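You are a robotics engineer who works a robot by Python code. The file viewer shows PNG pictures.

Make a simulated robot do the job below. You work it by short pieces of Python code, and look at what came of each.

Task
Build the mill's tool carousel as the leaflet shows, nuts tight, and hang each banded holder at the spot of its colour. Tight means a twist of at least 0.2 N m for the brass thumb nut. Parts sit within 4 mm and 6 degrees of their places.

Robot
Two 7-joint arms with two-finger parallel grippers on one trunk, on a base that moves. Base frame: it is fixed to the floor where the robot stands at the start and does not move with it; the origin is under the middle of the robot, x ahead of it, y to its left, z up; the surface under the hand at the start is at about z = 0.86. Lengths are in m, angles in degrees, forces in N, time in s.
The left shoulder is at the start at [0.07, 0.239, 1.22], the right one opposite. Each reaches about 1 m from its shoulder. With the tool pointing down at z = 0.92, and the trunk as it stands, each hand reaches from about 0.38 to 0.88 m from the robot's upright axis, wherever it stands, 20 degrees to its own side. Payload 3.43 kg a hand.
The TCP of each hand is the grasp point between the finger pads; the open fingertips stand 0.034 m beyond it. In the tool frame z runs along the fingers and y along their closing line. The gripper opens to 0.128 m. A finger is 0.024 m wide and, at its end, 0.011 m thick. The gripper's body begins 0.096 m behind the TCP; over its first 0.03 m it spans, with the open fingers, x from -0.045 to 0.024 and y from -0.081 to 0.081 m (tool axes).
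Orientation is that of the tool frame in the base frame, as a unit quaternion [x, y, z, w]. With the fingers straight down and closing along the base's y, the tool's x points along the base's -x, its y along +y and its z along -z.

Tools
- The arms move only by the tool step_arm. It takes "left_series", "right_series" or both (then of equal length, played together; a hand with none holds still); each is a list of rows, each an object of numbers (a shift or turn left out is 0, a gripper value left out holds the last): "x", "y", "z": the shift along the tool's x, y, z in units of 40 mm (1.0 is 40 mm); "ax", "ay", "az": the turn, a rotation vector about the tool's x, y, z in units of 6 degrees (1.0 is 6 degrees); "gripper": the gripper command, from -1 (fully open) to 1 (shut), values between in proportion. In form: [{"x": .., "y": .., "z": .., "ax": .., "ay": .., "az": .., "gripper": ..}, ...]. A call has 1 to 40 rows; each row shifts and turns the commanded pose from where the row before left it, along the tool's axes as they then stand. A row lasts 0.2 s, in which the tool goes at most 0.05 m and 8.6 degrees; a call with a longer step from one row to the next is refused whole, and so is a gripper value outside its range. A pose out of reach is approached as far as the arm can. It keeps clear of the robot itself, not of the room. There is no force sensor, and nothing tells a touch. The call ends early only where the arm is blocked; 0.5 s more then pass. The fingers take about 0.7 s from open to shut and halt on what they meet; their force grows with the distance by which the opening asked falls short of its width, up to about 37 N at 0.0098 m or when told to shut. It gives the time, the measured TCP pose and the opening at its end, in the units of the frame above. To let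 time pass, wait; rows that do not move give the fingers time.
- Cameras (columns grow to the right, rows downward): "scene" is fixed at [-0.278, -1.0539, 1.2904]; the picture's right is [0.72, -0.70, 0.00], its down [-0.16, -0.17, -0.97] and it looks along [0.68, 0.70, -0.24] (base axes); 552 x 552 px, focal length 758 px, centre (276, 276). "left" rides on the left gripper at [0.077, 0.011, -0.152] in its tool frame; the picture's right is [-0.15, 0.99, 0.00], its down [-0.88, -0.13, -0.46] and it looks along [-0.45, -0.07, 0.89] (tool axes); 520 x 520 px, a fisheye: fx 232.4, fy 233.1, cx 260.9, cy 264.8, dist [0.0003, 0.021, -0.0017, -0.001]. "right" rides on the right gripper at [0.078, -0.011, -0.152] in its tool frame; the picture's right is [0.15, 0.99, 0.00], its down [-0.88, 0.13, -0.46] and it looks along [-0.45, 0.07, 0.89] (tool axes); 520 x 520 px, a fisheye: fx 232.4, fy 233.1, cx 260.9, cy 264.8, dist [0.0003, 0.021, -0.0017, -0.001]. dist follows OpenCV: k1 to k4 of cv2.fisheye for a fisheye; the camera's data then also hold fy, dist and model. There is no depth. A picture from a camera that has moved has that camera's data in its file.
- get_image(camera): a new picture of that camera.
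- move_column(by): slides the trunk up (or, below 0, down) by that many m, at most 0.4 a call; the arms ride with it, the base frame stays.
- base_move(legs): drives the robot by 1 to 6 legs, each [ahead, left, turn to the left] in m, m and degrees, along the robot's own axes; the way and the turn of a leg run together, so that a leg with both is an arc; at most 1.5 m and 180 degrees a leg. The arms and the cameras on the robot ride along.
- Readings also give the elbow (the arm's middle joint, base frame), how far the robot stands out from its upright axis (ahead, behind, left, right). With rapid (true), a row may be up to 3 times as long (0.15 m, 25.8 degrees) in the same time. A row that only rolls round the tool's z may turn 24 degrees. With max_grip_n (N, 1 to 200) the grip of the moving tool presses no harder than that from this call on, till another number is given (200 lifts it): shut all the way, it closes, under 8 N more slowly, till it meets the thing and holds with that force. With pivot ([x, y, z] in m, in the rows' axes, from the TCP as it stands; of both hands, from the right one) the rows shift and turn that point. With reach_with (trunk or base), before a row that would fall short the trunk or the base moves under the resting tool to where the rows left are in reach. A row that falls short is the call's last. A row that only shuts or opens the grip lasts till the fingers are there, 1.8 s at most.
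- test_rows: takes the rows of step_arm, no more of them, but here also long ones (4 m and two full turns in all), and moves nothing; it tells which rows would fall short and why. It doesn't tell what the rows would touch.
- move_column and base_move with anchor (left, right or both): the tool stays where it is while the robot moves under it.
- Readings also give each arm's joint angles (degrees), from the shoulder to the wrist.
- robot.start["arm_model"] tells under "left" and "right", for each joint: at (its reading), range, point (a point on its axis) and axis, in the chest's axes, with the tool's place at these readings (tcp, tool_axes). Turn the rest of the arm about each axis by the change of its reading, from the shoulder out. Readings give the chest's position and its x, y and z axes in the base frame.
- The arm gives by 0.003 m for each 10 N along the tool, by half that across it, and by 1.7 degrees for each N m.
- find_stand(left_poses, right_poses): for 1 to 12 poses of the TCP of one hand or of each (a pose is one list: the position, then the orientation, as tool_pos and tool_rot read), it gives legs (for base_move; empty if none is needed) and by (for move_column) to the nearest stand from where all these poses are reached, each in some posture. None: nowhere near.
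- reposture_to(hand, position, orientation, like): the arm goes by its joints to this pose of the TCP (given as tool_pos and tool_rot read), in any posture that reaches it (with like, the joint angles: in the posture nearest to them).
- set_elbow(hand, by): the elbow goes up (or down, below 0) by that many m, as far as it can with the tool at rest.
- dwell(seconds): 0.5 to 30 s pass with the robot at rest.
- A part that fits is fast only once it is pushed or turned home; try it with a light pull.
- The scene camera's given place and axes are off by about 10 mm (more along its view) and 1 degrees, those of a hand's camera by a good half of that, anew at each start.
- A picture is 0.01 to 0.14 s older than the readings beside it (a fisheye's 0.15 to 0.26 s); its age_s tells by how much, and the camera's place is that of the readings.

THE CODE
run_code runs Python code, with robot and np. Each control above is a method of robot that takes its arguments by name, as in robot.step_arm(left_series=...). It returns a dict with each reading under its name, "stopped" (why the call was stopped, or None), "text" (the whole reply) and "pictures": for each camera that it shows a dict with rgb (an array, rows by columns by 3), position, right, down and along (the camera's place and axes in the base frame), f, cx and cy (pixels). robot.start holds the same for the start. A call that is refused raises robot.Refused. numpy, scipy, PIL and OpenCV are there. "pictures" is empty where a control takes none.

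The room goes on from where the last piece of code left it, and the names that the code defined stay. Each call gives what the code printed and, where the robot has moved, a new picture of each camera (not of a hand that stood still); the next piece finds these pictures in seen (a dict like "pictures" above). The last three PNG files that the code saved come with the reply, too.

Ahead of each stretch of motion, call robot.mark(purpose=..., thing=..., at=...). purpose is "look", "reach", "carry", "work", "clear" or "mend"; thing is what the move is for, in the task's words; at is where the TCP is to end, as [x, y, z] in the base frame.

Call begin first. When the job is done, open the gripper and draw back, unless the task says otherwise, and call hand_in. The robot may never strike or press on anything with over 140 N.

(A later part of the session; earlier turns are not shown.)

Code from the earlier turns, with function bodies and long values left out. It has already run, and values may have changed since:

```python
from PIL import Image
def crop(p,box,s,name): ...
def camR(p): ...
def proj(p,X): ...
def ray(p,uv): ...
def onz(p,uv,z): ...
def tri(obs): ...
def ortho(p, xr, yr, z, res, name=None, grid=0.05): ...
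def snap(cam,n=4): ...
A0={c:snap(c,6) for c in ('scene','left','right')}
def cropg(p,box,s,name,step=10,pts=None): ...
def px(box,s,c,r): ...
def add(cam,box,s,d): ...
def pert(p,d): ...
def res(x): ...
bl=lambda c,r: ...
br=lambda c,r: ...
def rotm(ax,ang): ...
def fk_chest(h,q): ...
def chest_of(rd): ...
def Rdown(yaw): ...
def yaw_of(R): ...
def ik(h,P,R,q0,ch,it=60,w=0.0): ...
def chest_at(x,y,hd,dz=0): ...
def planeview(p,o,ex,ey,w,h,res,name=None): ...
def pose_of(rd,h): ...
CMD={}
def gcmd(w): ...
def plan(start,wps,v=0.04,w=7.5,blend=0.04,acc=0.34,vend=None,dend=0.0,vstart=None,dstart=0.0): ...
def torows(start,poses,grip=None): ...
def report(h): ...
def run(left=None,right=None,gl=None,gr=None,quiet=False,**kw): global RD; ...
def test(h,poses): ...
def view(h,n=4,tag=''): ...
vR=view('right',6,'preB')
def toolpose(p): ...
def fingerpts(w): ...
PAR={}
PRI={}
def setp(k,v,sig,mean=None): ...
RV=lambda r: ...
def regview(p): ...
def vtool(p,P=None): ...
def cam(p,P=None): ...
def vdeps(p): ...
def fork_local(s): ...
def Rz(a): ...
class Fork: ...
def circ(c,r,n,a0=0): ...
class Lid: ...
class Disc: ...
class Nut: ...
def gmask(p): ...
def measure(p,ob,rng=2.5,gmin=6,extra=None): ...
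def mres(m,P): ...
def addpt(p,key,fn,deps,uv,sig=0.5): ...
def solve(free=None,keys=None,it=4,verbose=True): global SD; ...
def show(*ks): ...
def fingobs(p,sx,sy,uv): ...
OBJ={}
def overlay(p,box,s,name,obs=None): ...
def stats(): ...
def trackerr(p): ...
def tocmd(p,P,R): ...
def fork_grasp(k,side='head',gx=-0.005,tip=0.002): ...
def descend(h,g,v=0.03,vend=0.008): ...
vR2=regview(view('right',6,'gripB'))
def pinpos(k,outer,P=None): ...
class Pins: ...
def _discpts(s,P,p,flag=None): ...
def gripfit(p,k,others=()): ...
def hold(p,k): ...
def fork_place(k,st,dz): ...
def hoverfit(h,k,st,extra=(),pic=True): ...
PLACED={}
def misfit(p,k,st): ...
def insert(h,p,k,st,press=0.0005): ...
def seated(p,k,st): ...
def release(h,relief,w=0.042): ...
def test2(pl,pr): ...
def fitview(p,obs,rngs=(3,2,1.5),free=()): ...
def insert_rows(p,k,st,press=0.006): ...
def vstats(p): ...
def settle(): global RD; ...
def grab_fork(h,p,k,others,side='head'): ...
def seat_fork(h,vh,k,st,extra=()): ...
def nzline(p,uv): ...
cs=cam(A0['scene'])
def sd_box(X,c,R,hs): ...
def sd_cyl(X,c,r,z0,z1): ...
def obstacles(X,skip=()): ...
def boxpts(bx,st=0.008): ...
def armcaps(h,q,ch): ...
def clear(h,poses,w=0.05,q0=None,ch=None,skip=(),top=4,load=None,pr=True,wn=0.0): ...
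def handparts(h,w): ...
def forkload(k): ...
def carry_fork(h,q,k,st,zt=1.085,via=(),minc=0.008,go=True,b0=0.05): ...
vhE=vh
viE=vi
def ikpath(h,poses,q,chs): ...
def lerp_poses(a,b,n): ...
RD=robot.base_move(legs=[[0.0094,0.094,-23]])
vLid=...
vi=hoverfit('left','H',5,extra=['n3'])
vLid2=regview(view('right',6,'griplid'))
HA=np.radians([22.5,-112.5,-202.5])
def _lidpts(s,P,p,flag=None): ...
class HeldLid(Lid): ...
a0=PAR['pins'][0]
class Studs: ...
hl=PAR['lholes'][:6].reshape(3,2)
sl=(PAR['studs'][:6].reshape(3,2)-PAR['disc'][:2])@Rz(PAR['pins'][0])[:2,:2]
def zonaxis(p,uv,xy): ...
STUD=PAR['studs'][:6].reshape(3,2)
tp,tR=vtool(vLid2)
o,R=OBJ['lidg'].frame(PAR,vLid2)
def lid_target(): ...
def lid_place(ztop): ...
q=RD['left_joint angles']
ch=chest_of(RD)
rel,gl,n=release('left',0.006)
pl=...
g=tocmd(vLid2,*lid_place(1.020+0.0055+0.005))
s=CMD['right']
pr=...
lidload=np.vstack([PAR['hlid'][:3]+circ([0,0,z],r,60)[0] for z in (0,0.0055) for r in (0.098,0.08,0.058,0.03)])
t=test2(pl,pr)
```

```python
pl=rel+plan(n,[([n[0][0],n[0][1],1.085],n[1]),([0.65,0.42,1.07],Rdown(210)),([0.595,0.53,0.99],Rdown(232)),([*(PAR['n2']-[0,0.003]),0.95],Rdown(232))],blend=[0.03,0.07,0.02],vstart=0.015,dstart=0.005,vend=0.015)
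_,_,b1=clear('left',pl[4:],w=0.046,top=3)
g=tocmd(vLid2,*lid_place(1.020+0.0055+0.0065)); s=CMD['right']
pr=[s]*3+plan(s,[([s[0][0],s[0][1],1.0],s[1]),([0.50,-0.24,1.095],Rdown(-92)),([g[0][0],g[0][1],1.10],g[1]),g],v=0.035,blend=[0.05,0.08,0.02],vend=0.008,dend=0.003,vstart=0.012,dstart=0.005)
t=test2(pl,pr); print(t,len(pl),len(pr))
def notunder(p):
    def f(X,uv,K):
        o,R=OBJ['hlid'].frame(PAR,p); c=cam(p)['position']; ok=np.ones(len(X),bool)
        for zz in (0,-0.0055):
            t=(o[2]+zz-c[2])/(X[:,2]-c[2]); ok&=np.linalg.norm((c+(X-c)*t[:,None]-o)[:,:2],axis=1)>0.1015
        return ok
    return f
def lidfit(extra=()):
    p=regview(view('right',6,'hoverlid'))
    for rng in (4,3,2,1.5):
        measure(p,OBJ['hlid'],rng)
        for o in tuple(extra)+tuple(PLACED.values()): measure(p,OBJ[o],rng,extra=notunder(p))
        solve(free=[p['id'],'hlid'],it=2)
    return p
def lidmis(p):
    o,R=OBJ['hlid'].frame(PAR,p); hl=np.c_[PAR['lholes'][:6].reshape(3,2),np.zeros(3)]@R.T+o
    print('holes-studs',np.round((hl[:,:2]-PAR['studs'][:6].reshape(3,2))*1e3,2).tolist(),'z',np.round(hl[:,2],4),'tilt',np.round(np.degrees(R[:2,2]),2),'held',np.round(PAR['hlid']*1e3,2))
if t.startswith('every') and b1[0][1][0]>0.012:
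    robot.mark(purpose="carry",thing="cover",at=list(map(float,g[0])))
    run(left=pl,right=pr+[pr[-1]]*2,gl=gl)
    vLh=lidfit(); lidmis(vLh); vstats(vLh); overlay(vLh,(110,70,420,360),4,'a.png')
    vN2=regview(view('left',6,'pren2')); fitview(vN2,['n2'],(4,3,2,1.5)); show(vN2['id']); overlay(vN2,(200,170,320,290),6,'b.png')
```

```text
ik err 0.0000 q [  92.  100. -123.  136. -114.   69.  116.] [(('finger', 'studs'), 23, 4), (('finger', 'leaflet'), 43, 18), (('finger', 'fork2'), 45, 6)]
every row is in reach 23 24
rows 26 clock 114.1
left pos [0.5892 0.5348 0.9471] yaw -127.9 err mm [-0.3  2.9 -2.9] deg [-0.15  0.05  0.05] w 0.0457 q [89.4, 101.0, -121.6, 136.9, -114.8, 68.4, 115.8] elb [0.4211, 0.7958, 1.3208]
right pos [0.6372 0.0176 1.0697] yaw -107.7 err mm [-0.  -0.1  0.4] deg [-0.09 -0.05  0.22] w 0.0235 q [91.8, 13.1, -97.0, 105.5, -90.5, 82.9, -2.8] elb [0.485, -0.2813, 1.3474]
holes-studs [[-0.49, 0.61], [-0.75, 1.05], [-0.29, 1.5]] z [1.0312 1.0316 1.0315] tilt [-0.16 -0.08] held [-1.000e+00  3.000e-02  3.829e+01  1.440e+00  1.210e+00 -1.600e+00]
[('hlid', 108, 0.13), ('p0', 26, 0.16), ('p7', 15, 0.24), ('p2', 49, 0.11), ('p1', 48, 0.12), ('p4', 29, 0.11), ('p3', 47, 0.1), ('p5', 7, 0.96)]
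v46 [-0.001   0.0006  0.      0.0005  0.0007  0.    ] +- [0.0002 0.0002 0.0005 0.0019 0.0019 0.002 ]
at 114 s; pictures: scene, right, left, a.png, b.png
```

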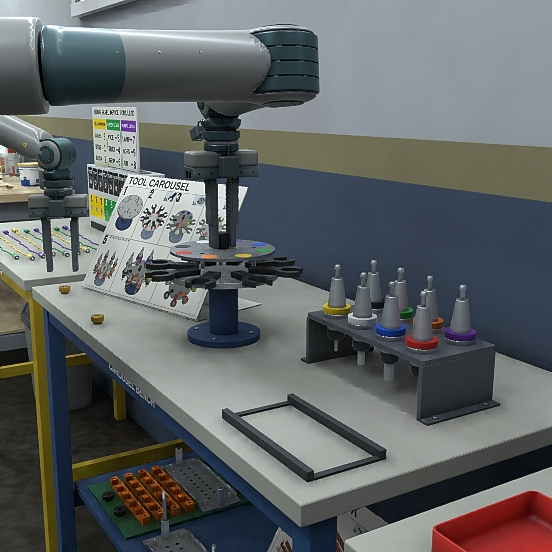

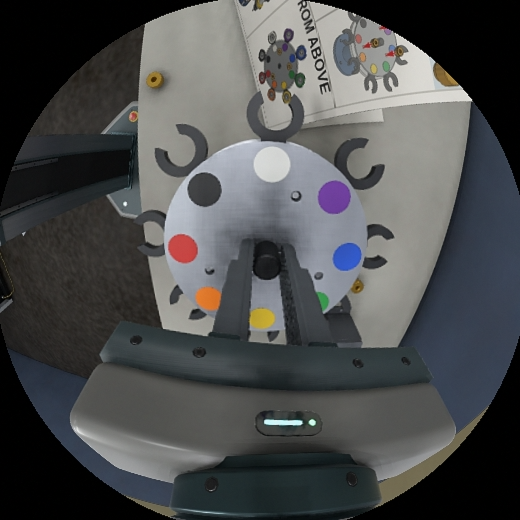

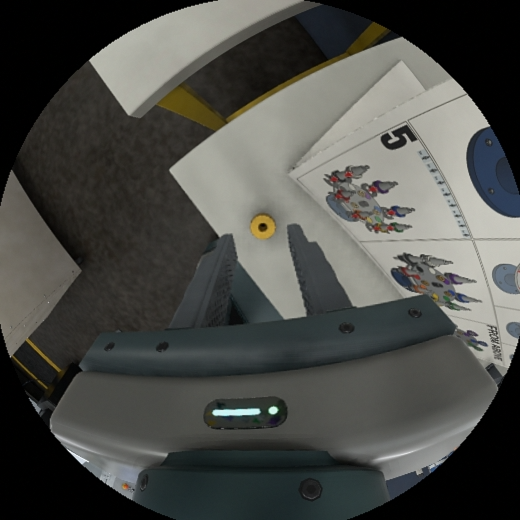

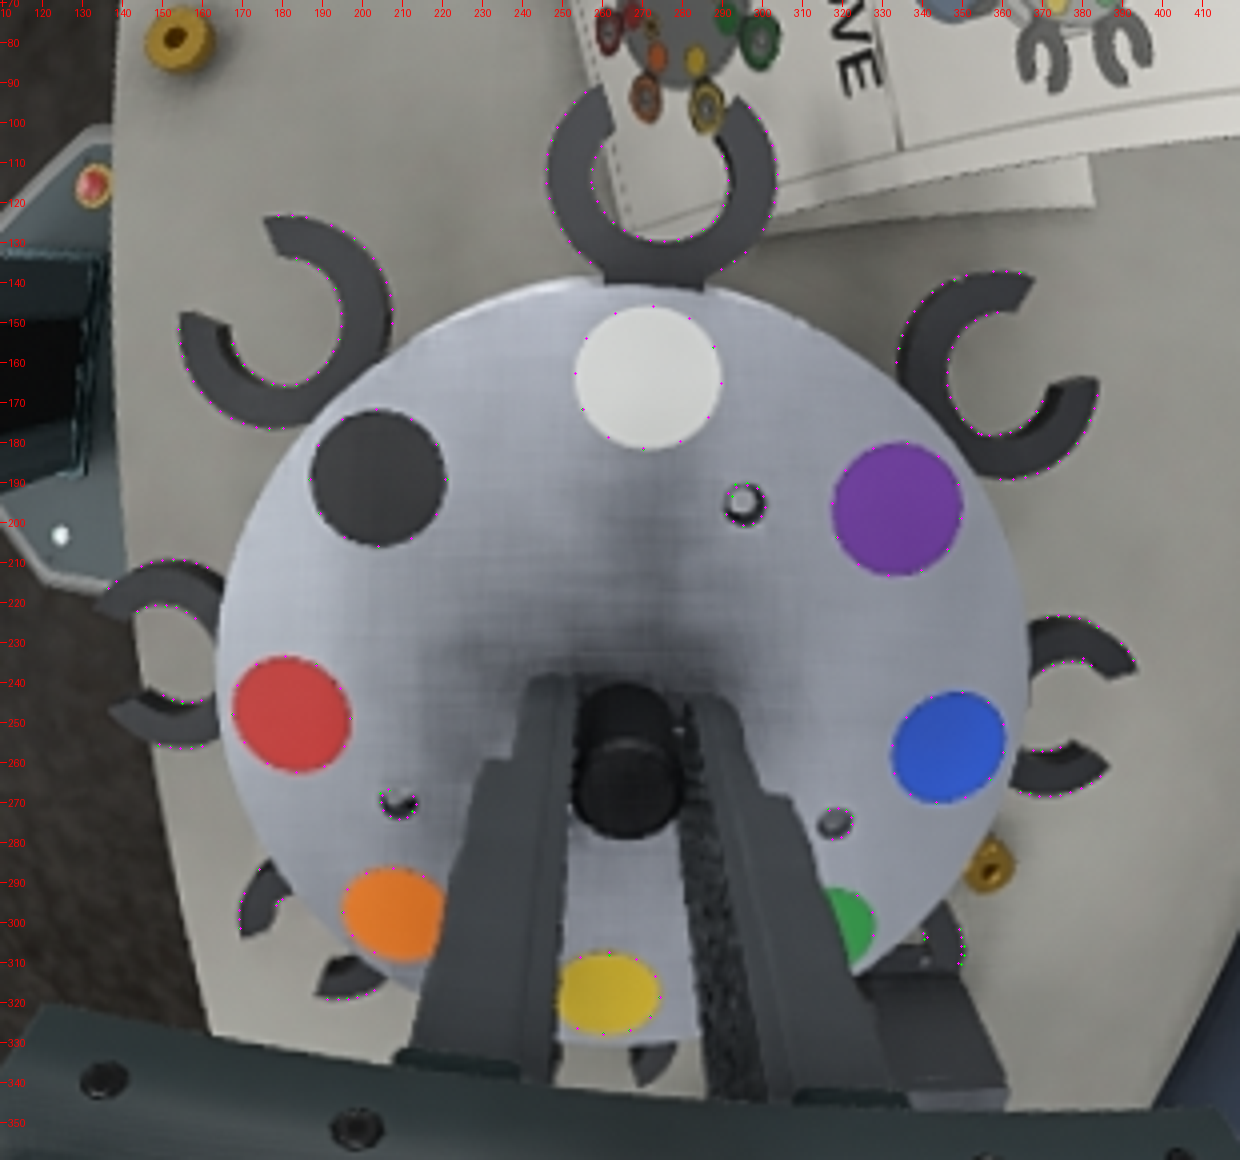

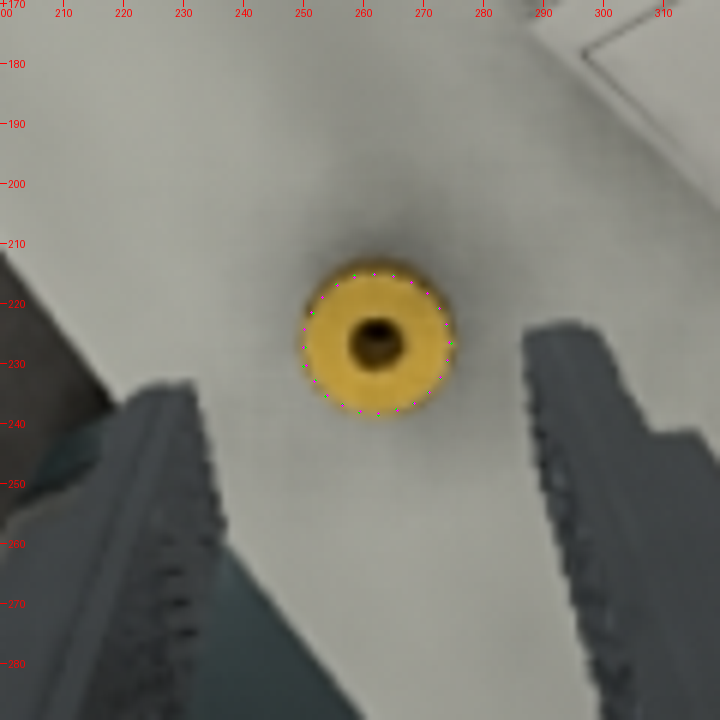

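```python
fitview(vLh,['n1'],(2,),['hlid']); solve(it=1); lidmis(vLh)
g1=tocmd(vLh,*lid_place(1.020+0.0055+0.004)); g2=tocmd(vLh,*lid_place(1.020+0.0055-0.006))
pr=[g1,g1]+[(g1[0]+(g2[0]-g1[0])*t,g2[1]) for t in (0.2,0.45,0.7,1.0)]
def nut_grasp(k,yaw,tip=0.004): return np.r_[PAR[k],PAR['tab'][0]+0.034+tip],Rdown(yaw)
gN=tocmd(vN2,*nut_grasp('n2',232)); pl=descend('left',gN); n=max(len(pl),len(pr))
robot.mark(purpose="carry",thing="cover",at=list(map(float,g2[0]-[0,0,0.016])))
run(left=pl+[pl[-1]]*(n+1-len(pl)),right=pr+[pr[-1]]*(n+1-len(pr)),gl={n:0})
vLh2=lidfit(['n1']); lidmis(vLh2); print(trackerr(vLh2)[0]*1e3); cropg(vLh2,(160,135,370,335),5,'a.png')
vN2g=regview(view('left',6,'gripn2')); cropg(vN2g,(210,200,310,290),8,'b.png')
```

```text
holes-studs [[-0.52, 0.65], [-0.76, 1.11], [-0.26, 1.61]] z [1.0312 1.0315 1.0315] tilt [-0.21 -0.02] held [-9.600e-01  3.000e-02  3.828e+01  1.210e+00  1.090e+00 -1.440e+00]
rows 7 clock 116.3
left pos [0.5904 0.5345 0.8963] yaw -127.9 err mm [-0.4  3.2 -2.6] deg [-0.39  0.13  0.18] w 0.0243 q [81.8, 95.2, -125.0, 132.0, -121.7, 58.7, 120.7] elb [0.4609, 0.7869, 1.323]
right pos [0.6376 0.0191 1.0584] yaw -108.2 err mm [-0.3  2.4  0.9] deg [ 0.02 -0.2   0.12] w 0.0235 q [90.8, 13.0, -97.7, 105.2, -91.6, 82.3, -2.5] elb [0.4845, -0.2835, 1.3409]
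holes-studs [[0.23, -0.16], [0.46, -0.47], [0.28, -0.09]] z [1.0199 1.0201 1.0201] tilt [-0.09 -0.01] held [-0.97  0.06 38.29  1.19  1.34 -1.57]
[0.38632992 1.92119092 0.86035369]
at 116 s; pictures: scene, right, left, a.png, b.png
```

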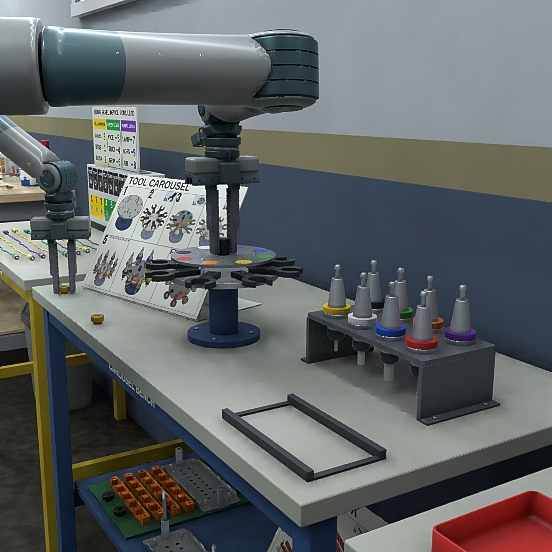

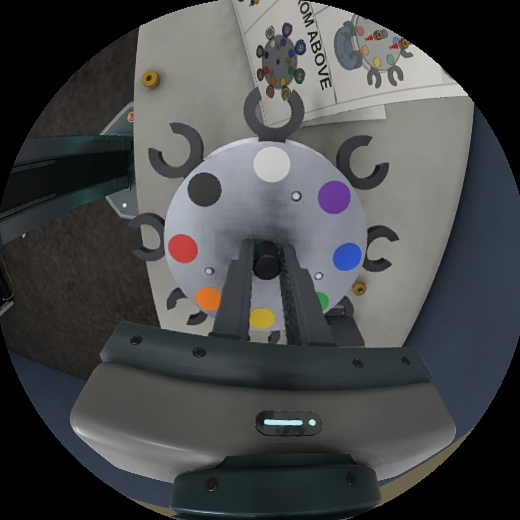

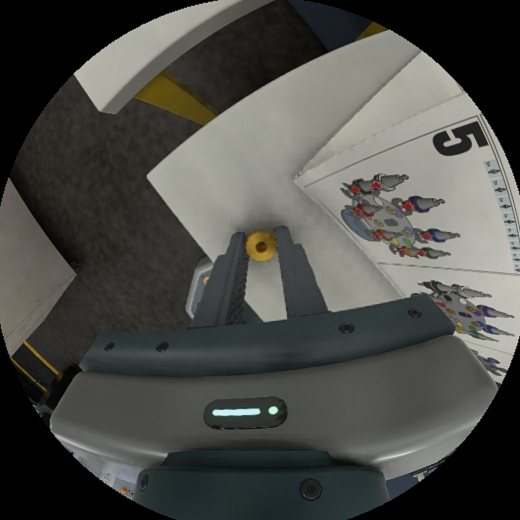

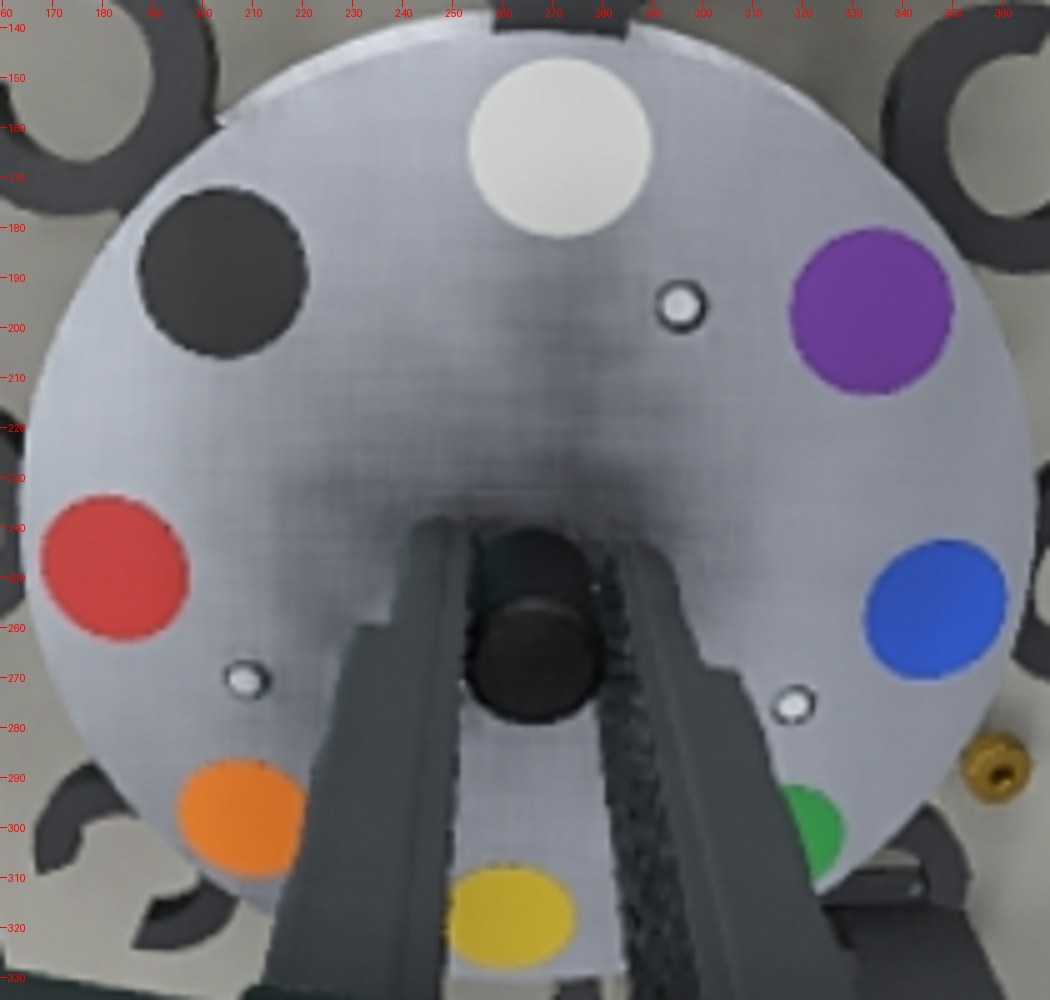

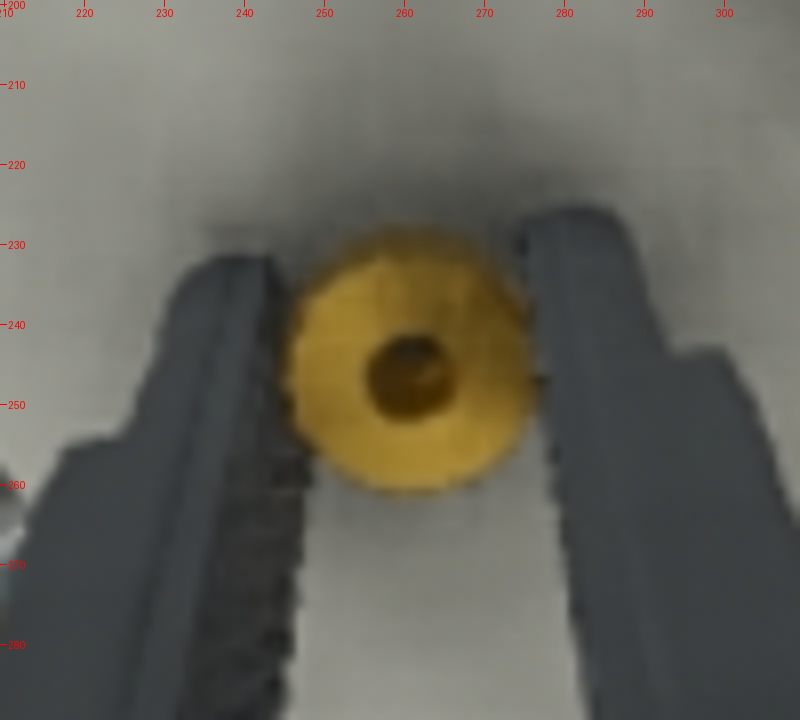

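```python
s=CMD['right']; dz=1.0200-1.0034+0.006
pr=[(s[0]+np.array([-0.0003,0.0002,-dz])*t,s[1]) for t in (0.12,0.3,0.5,0.7,0.87,1.0,1.0,1.0)]
robot.mark(purpose="carry",thing="cover",at=list(map(float,pr[-1][0]+[0,0,0.006])))
run(right=pr)
vLh3=lidfit(['n1']); lidmis(vLh3); print(trackerr(vLh3)[0]*1e3); cropg(vLh3,(130,100,400,340),4,'a.png')
sc=snap('scene',6); cropg(sc,(135,225,315,305),7,'b.png')
```

```text
rows 8 clock 118.0
right pos [0.6378 0.0179 1.0468] yaw -108.2 err mm [ 0.2  1.  11.9] deg [ 0.02 -0.2   0.12] w 0.0235 q [89.6, 12.8, -98.4, 104.3, -92.6, 81.8, -2.9] elb [0.4835, -0.2811, 1.3334]
holes-studs [[0.21, -0.5], [0.45, -0.82], [0.26, -0.43]] z [1.0084 1.0084 1.0085] tilt [-0.07  0.04] held [-0.98  0.06 38.29  1.54  1.38 -2.06]
[ 0.67295432  1.42593239 11.85094387]
at 118 s; pictures: scene, right, a.png, b.png
```

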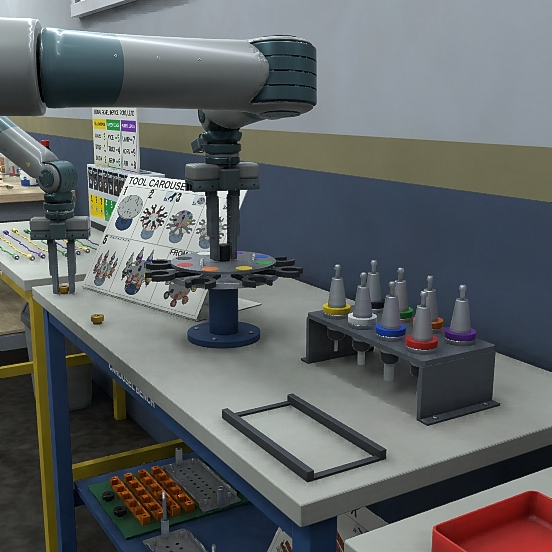

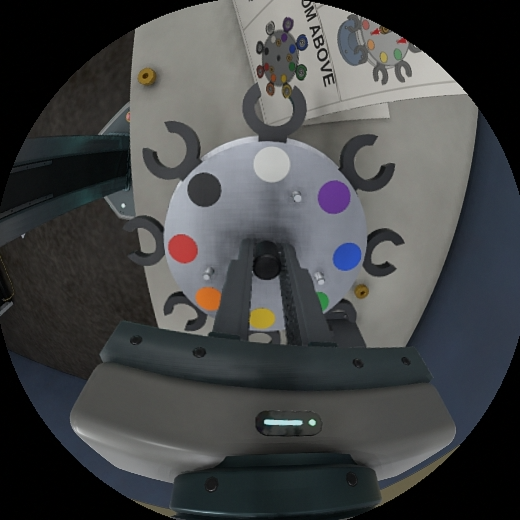

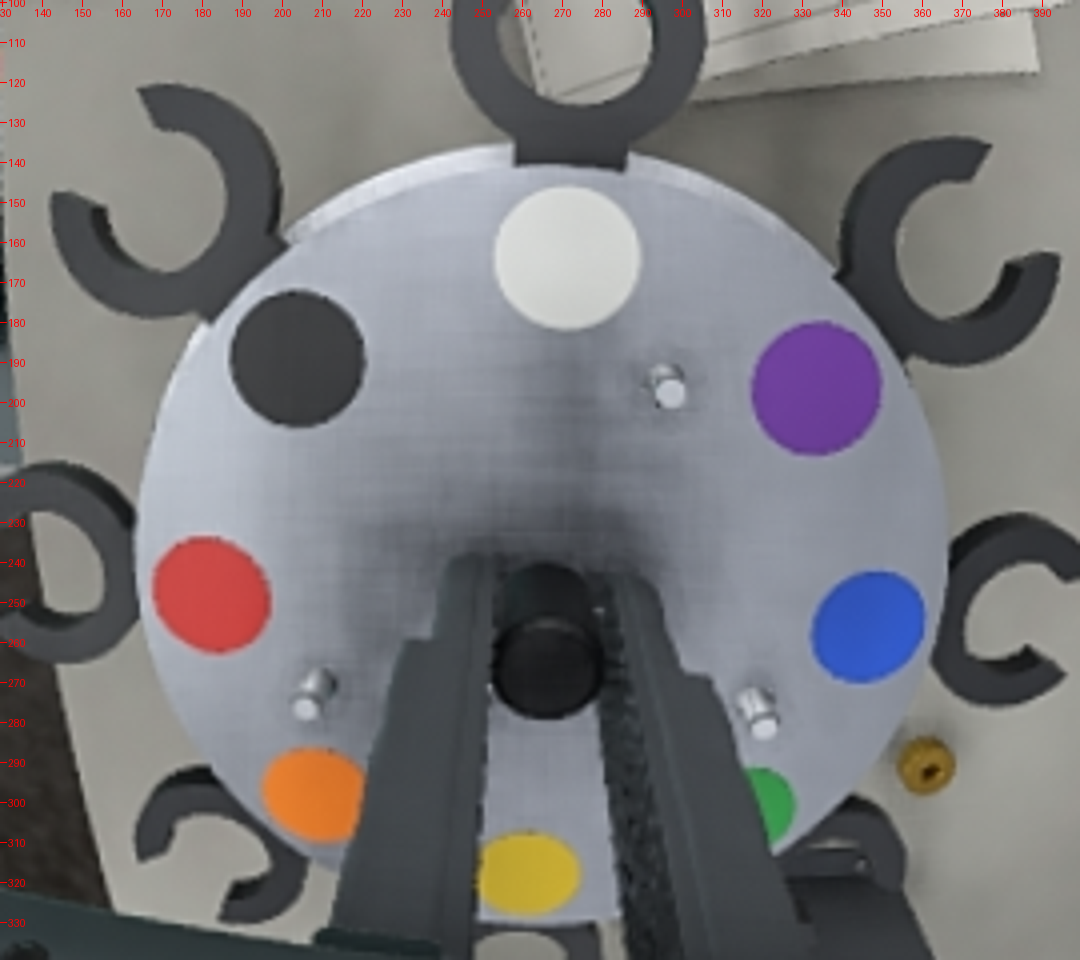

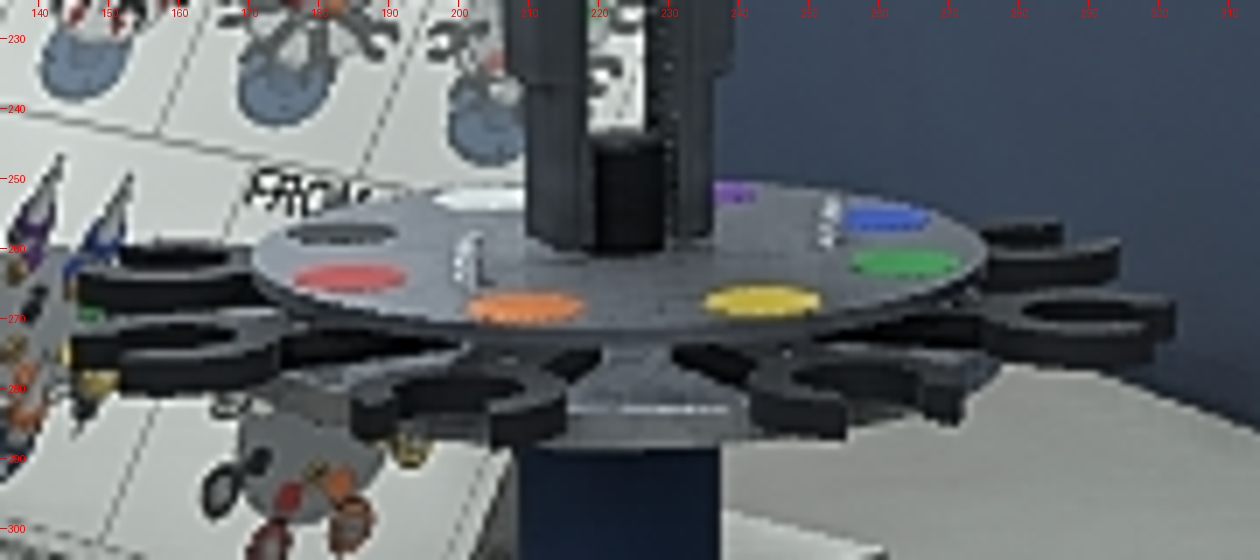

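```python
def holecrops(p,name,ob='hlid'):
    c=cam(p); o,R=OBJ[ob].frame(PAR,p); ims=[]
    for i in range(3):
        hc=o+R@np.r_[PAR['lholes'][2*i:2*i+2],0]; u=proj(c,hc).round().astype(int)
        pts=np.vstack([proj(c,circ(hc,0.0044,16)[0]),proj(c,circ([*STUD[i],1.020],0.0033,12)[0])])
        cropg(p,(u[0]-12,u[1]-12,u[0]+12,u[1]+14),18,'t.png',0,pts); a=np.array(Image.open('t.png'))
        cropg(p,(u[0]-12,u[1]-12,u[0]+12,u[1]+14),18,'t.png',0); ims.append(np.vstack([a,np.array(Image.open('t.png'))]))
    Image.fromarray(np.hstack(ims)).save(name)
holecrops(vLh2,'a.png'); holecrops(vLh3,'b.png')
cropg(sc,(160,245,290,295),10,'c.png',5,proj(cs,np.vstack([circ([*PAR['disc'][:2],z],0.098,90)[0] for z in (1.0084,0.998)])))
vstats(vLh3); print(PAR[vLh3['id']]*1e3,PAR[vLh2['id']]*1e3)
```

```text
[('hlid', 105, 0.22), ('n1', 24, 0.27), ('p0', 37, 0.11), ('p7', 34, 0.18), ('p2', 51, 0.13), ('p1', 50, 0.13), ('p4', 44, 0.13), ('p3', 50, 0.14), ('p6', 6, 0.16), ('p5', 16, 0.27)]
[ 0.64261881  0.47966774  0.34224188 -0.79852644 -1.19049052 -0.56556239] [ 0.29780106 -0.38479264 -0.20115492 -2.09595452 -0.01123013 -0.39600005]
at 118 s; pictures: t.png, b.png, c.png
```

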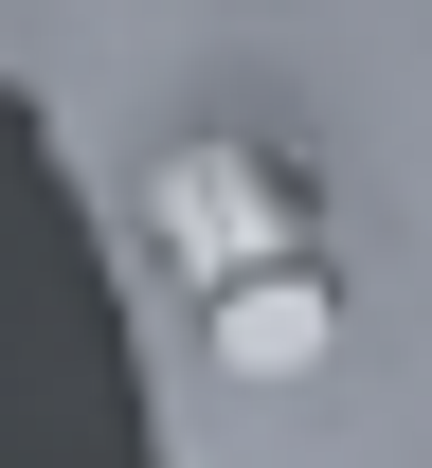

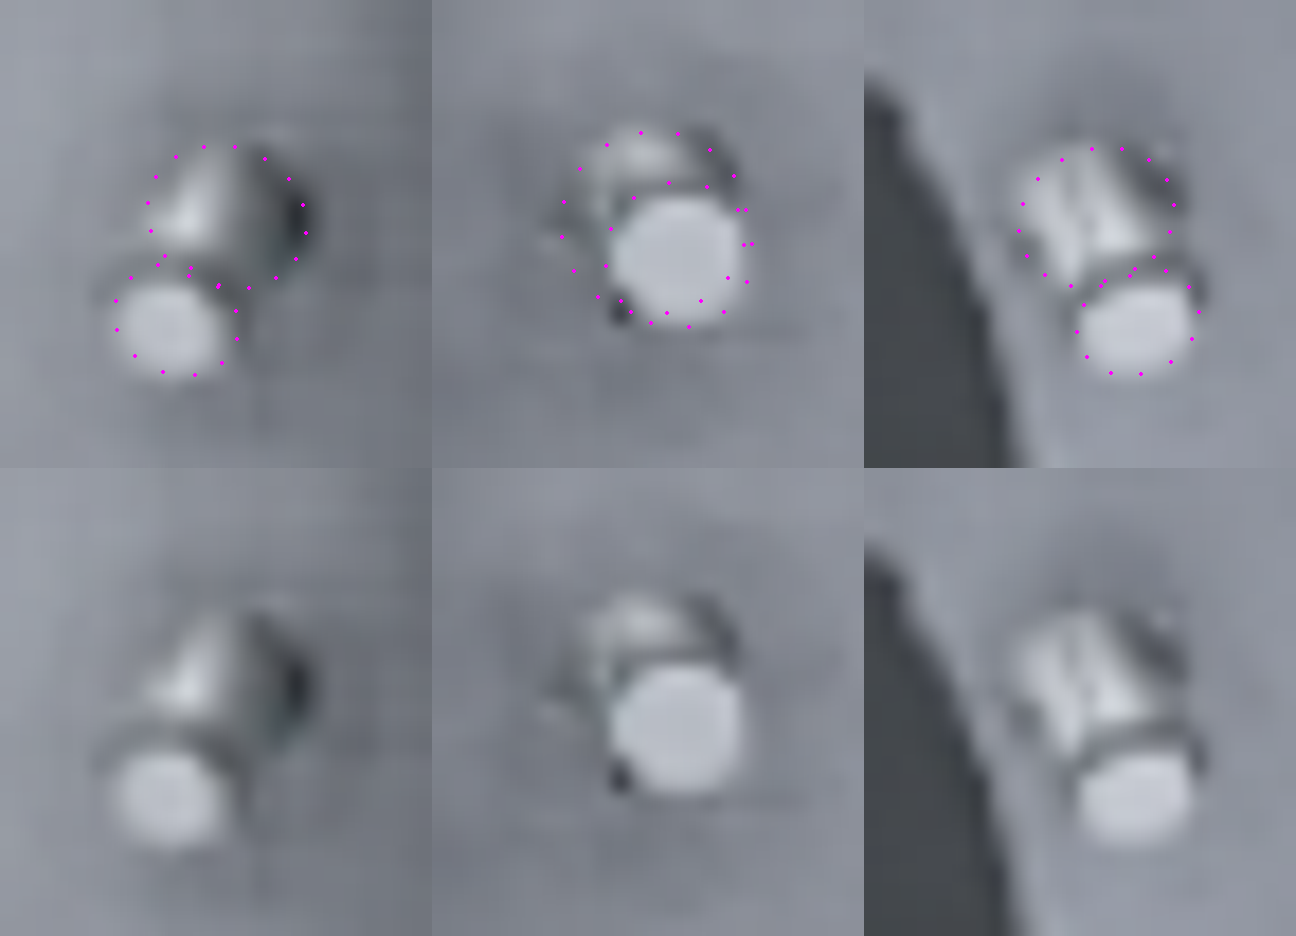

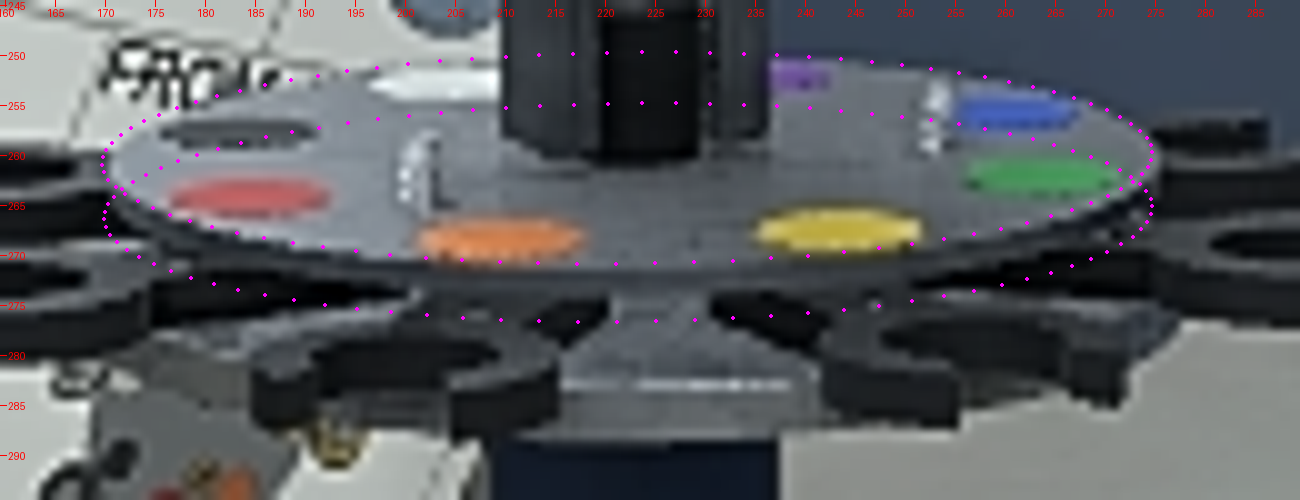

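```python
s=CMD['right']; up=s[0]+[-0.0003,0.0004,0.012]
robot.mark(purpose="mend",thing="cover",at=list(map(float,up)))
run(right=[(s[0]+[0,0,0.006],s[1]),(s[0]+[0,0,0.012],s[1]),(up,s[1]),(up,s[1]),(up,s[1]),(up,s[1])])
vLh4=lidfit(['n1']); lidmis(vLh4); print(trackerr(vLh4)[0]*1e3); holecrops(vLh4,'a.png')
```

```text
rows 6 clock 119.3
right pos [0.6372 0.0184 1.0468] yaw -108.2 err mm [-0.1  1.1 -0.1] deg [-0.04 -0.11  0.12] w 0.0235 q [89.8, 13.0, -98.3, 104.9, -92.5, 81.9, -2.6] elb [0.4851, -0.2809, 1.3324]
holes-studs [[-0.36, -0.62], [-0.17, -0.85], [-0.29, -0.46]] z [1.0091 1.009  1.009 ] tilt [0.06 0.01] held [-0.99  0.04 38.29  1.38  1.34 -2.4 ]
[0.49899401 0.94416909 0.47367822]
at 119 s; pictures: scene, t.png, a.png
```

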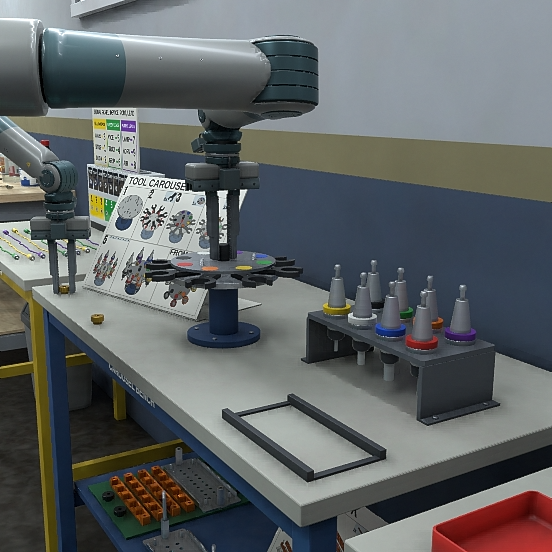

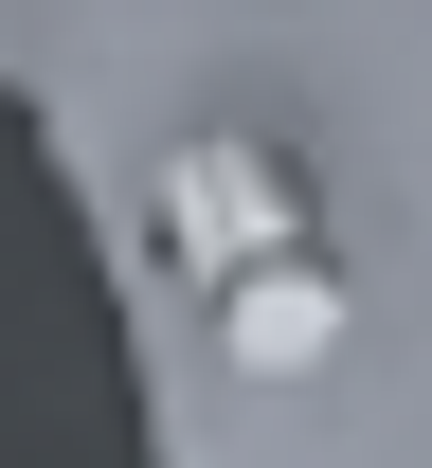

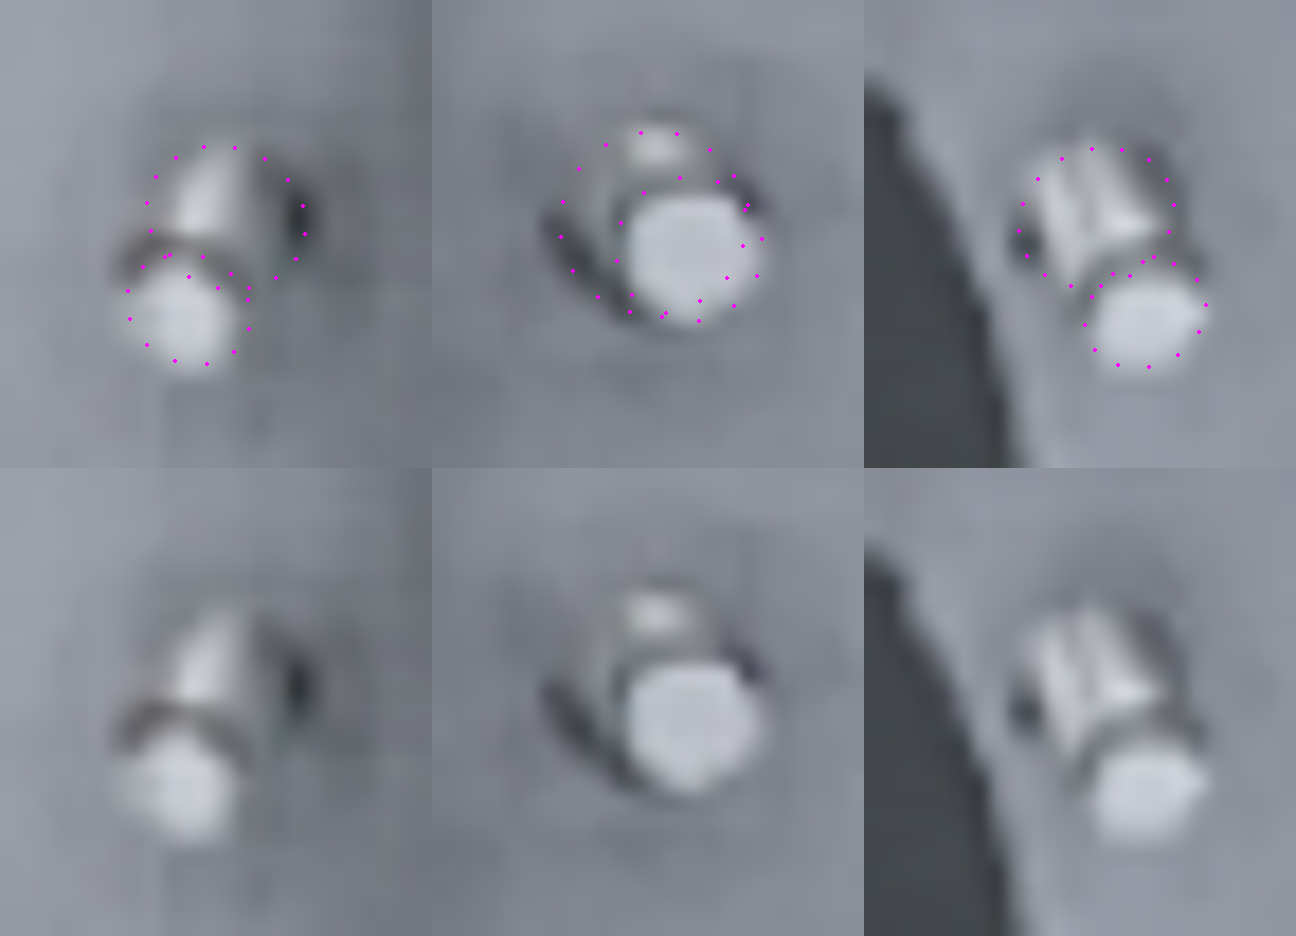

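```python
s=CMD['right']; c=s[0]+[0.00025,0.00055,0]
robot.mark(purpose="mend",thing="cover",at=list(map(float,c-[0,0,0.005])))
run(right=[(c,s[1]),(c,s[1])]+[(c-[0,0,z],s[1]) for z in (0.0015,0.0035,0.0055,0.007,0.007,0.007,0.007)])
vLh5=lidfit(['n1']); lidmis(vLh5); print(trackerr(vLh5)[0]*1e3); holecrops(vLh5,'a.png')
```

```text
rows 9 clock 121.2
right pos [0.6363 0.0187 1.0417] yaw -108.2 err mm [-1.2  0.9  1.8] deg [-0.23 -0.24  0.12] w 0.0235 q [89.3, 12.8, -98.6, 104.7, -93.1, 81.7, -2.4] elb [0.4833, -0.277, 1.3305]
holes-studs [[-0.55, 0.04], [-0.4, -0.12], [-0.45, 0.28]] z [1.0033 1.0033 1.0034] tilt [-0.05  0.05] held [-1.000e+00  3.000e-02  3.828e+01  8.800e-01  1.310e+00 -2.730e+00]
[0.01725239 1.12010544 1.75374405]
at 121 s; pictures: scene, right, t.png, a.png
```

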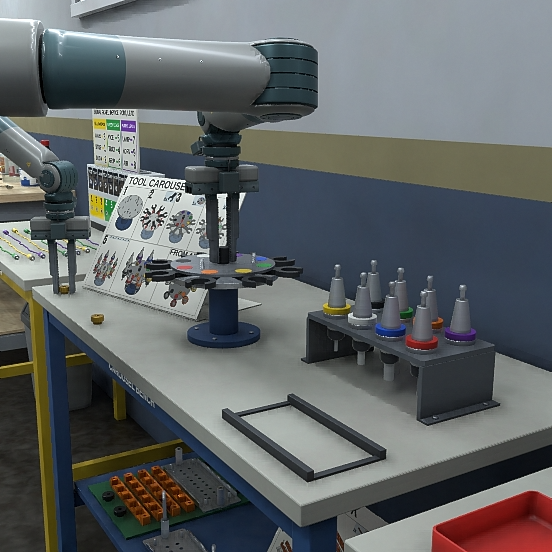

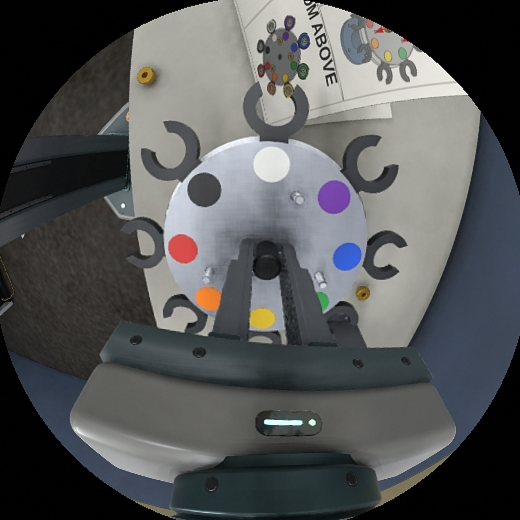

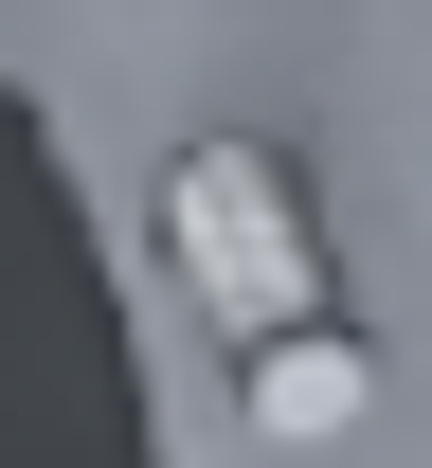

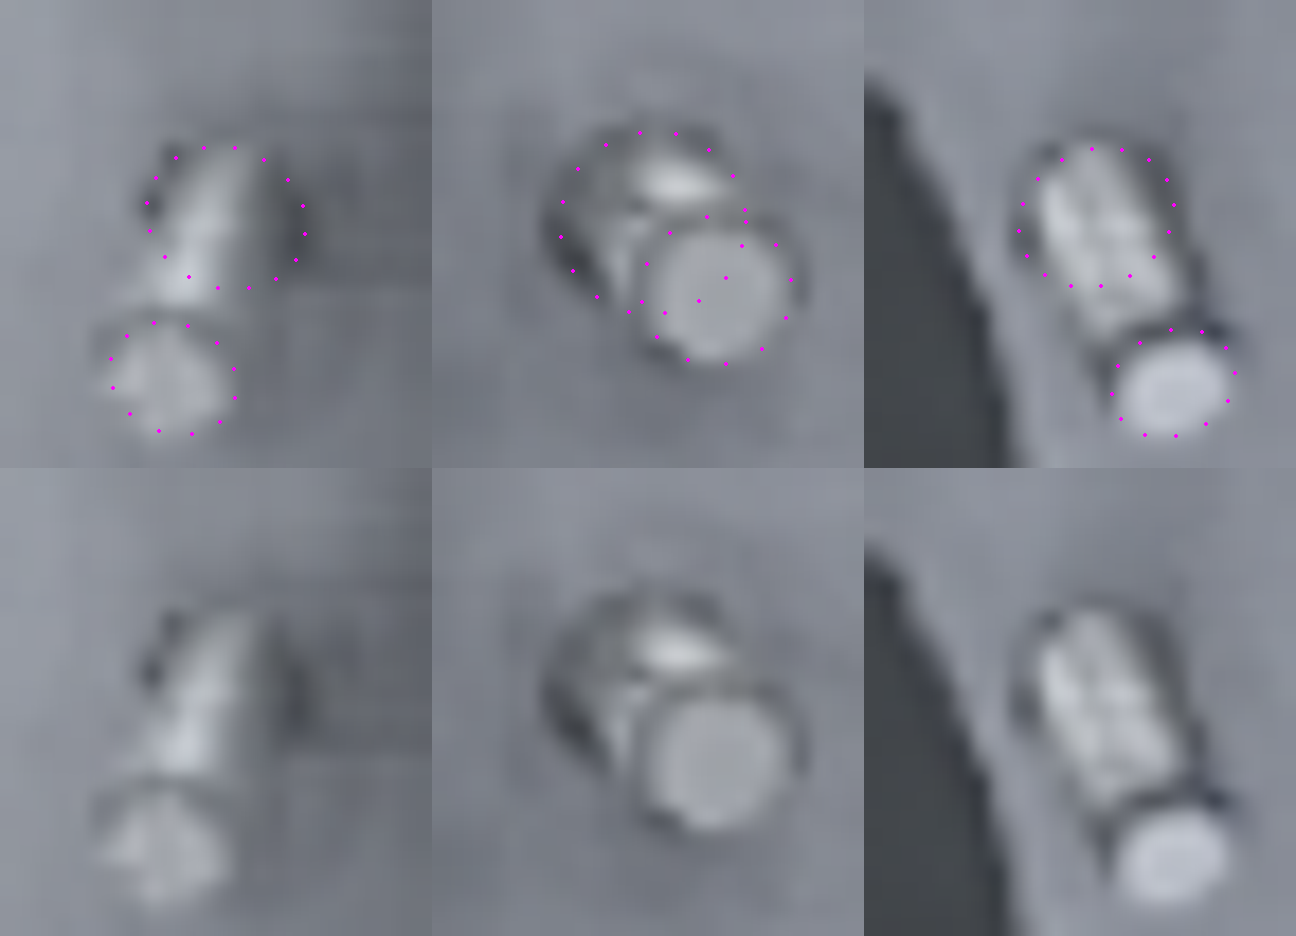

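```python
setp('nhole',[0.0044],0.001)
def nut_local(P):
    X,N=circ([0,0,0],P['nshape'][0],32); X2,N2=circ([0,0,0],P['nhole'][0],16); return np.vstack([X,X2]),np.vstack([N,N2])
class Nut2:
    # mode 'hand': top centre in the tool frame; 'world': top centre in the base frame
    def __init__(s,name,mode): s.name=name; s.mode=mode; s.deps=[name,'nshape','nhole']
    def frame(s,P,p):
        if s.mode=='world': return P[s.name][:3],np.eye(3)
        tp,tR=vtool(p,P); return tp+tR@P[s.name][:3],tR@s.R0
    def pts(s,P,p,flag=None):
        o,R=s.frame(P,p); X,N=nut_local(P); X=o+X@R.T; N=N@R.T
        if flag is None:
            d=cam(p,P)['position']-X; d/=np.linalg.norm(d,axis=1)[:,None]; flag=((d*N).sum(1)>-0.02)&(np.arange(len(X))<32)
        return X,N,flag,np.where(flag,np.nan,0),np.full(len(X),4)
def holdnut(p,k):
    tp,tR=vtool(p); nm='h'+k; v=tR.T@(np.r_[PAR[k],PAR['tab'][0]+0.016]-tp); v[1]=0
    setp(nm,v,[0.002,0.0003,0.0004]); OBJ[nm]=Nut2(nm,'hand'); OBJ[nm].R0=tR.T
    for rng in (3,2,1.5): measure(p,OBJ[nm],rng,gmin=4); solve(free=[nm],it=2)
    print(nm,np.round(PAR[nm]*1e3,2),np.round(SD[nm]*1e3,2)); vstats(p)
holdnut(vN2g,'n2'); overlay(vN2g,(230,215,290,275),10,'b.png')
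def nut_place(k,si,zbot,yaw):
    tR=Rdown(yaw); v=PAR['h'+k]; bot=v+OBJ['h'+k].R0@[0,0,-0.016]
    return np.r_[STUD[si],zbot]-tR@bot,tR
s=CMD['right']; dn=(s[0]-[0,0,0.004],s[1]); n=(s[0]+[0,0,0.001],s[1])
gN3=nut_grasp('n3',5)
pr=[dn,dn,n,n]+plan(n,[([n[0][0],n[0][1],1.10],n[1]),([0.785,-0.148,1.09],Rdown(-8)),(gN3[0]+[0,0,0.053],gN3[1])],blend=[0.03,0.06],vstart=0.015,dstart=0.005,vend=0.015); gr={3:0.046}
_,_,b2=clear('right',pr[6:]+[gN3],w=0.046,top=4)
g=tocmd(vN2g,*nut_place('n2',1,1.0245,234)); s=CMD['left']
pl=[s]*8+plan(s,[([0.595,0.53,0.97],s[1]),([0.65,0.42,1.07],s[1]),([g[0][0],g[0][1]+0.01,1.10],g[1]),g],blend=[0.03,0.07,0.03],vstart=0.015,dstart=0.005,vend=0.008,dend=0.003)
_,_,b1=clear('left',pl[8:],w=0.025,top=3,skip=('studs',))
t=test2(pl,pr); print(t,len(pl),len(pr))
for a,b in zip(pl,pr+[pr[-1]]*9): print(np.round(a[0],2),np.round(b[0],2),end=' ; ')
```

```text
hn2 [ 0.15 -0.11 21.76] [0.19 0.1  0.39]
[('hn2', 24, 0.4)]
ik err 0.0001 q [  76.   10.  -99.   55.  -95.   73. -161.] [(('finger', 'rack'), 26, 19), (('body', 'fork5'), 29, 19), (('body', 'black'), 36, 19), (('finger', 'studs'), 36, 0)]
ik err 0.0000 q [  94.   27. -101.  111.  -90.   81.  160.] [(('finger', 'leaflet'), 27, 0), (('finger', 'disc'), 43, 18), (('finger', 'fork3'), 44, 18)]
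every row is in reach 27 25
[0.59 0.53 0.9 ] [0.64 0.02 1.04] ; [0.59 0.53 0.9 ] [0.64 0.02 1.04] ; [0.59 0.53 0.9 ] [0.64 0.02 1.04] ; [0.59 0.53 0.9 ] [0.64 0.02 1.04] ; [0.59 0.53 0.9 ] [0.64 0.02 1.05] ; [0.59 0.53 0.9 ] [0.64 0.02 1.07] ; [0.59 0.53 0.9 ] [0.64 0.01 1.09] ; [0.59 0.53 0.9 ] [0.65 0.   1.1 ] ; [0.59 0.53 0.91] [ 0.66 -0.01  1.1 ] ; [0.59 0.53 0.93] [ 0.67 -0.02  1.1 ] ; [0.59 0.53 0.95] [ 0.68 -0.04  1.1 ] ; [0.6  0.51 0.99] [ 0.7  -0.05  1.1 ] ; [0.62 0.49 1.01] [ 0.71 -0.06  1.1 ] ; [0.63 0.46 1.03] [ 0.72 -0.07  1.09] ; [0.64 0.43 1.05] [ 0.73 -0.08  1.09] ; [0.65 0.39 1.07] [ 0.74 -0.09  1.09] ; [0.65 0.35 1.08] [ 0.75 -0.11  1.09] ; [0.66 0.31 1.08] [ 0.76 -0.12  1.09] ; [0.66 0.28 1.08] [ 0.77 -0.13  1.08] ; [0.66 0.24 1.09] [ 0.78 -0.14  1.07] ; [0.66 0.2  1.09] [ 0.79 -0.15  1.04] ; [0.67 0.16 1.09] [ 0.79 -0.15  1.01] ; [0.67 0.12 1.1 ] [ 0.79 -0.15  0.98] ; [0.67 0.09 1.1 ] [ 0.79 -0.15  0.96] ; [0.67 0.07 1.09] [ 0.79 -0.15  0.95] ; [0.67 0.06 1.07] [ 0.79 -0.15  0.95] ; [0.67 0.06 1.07] [ 0.79 -0.15  0.95] ;
at 121 s; pictures: scene, b.png
```

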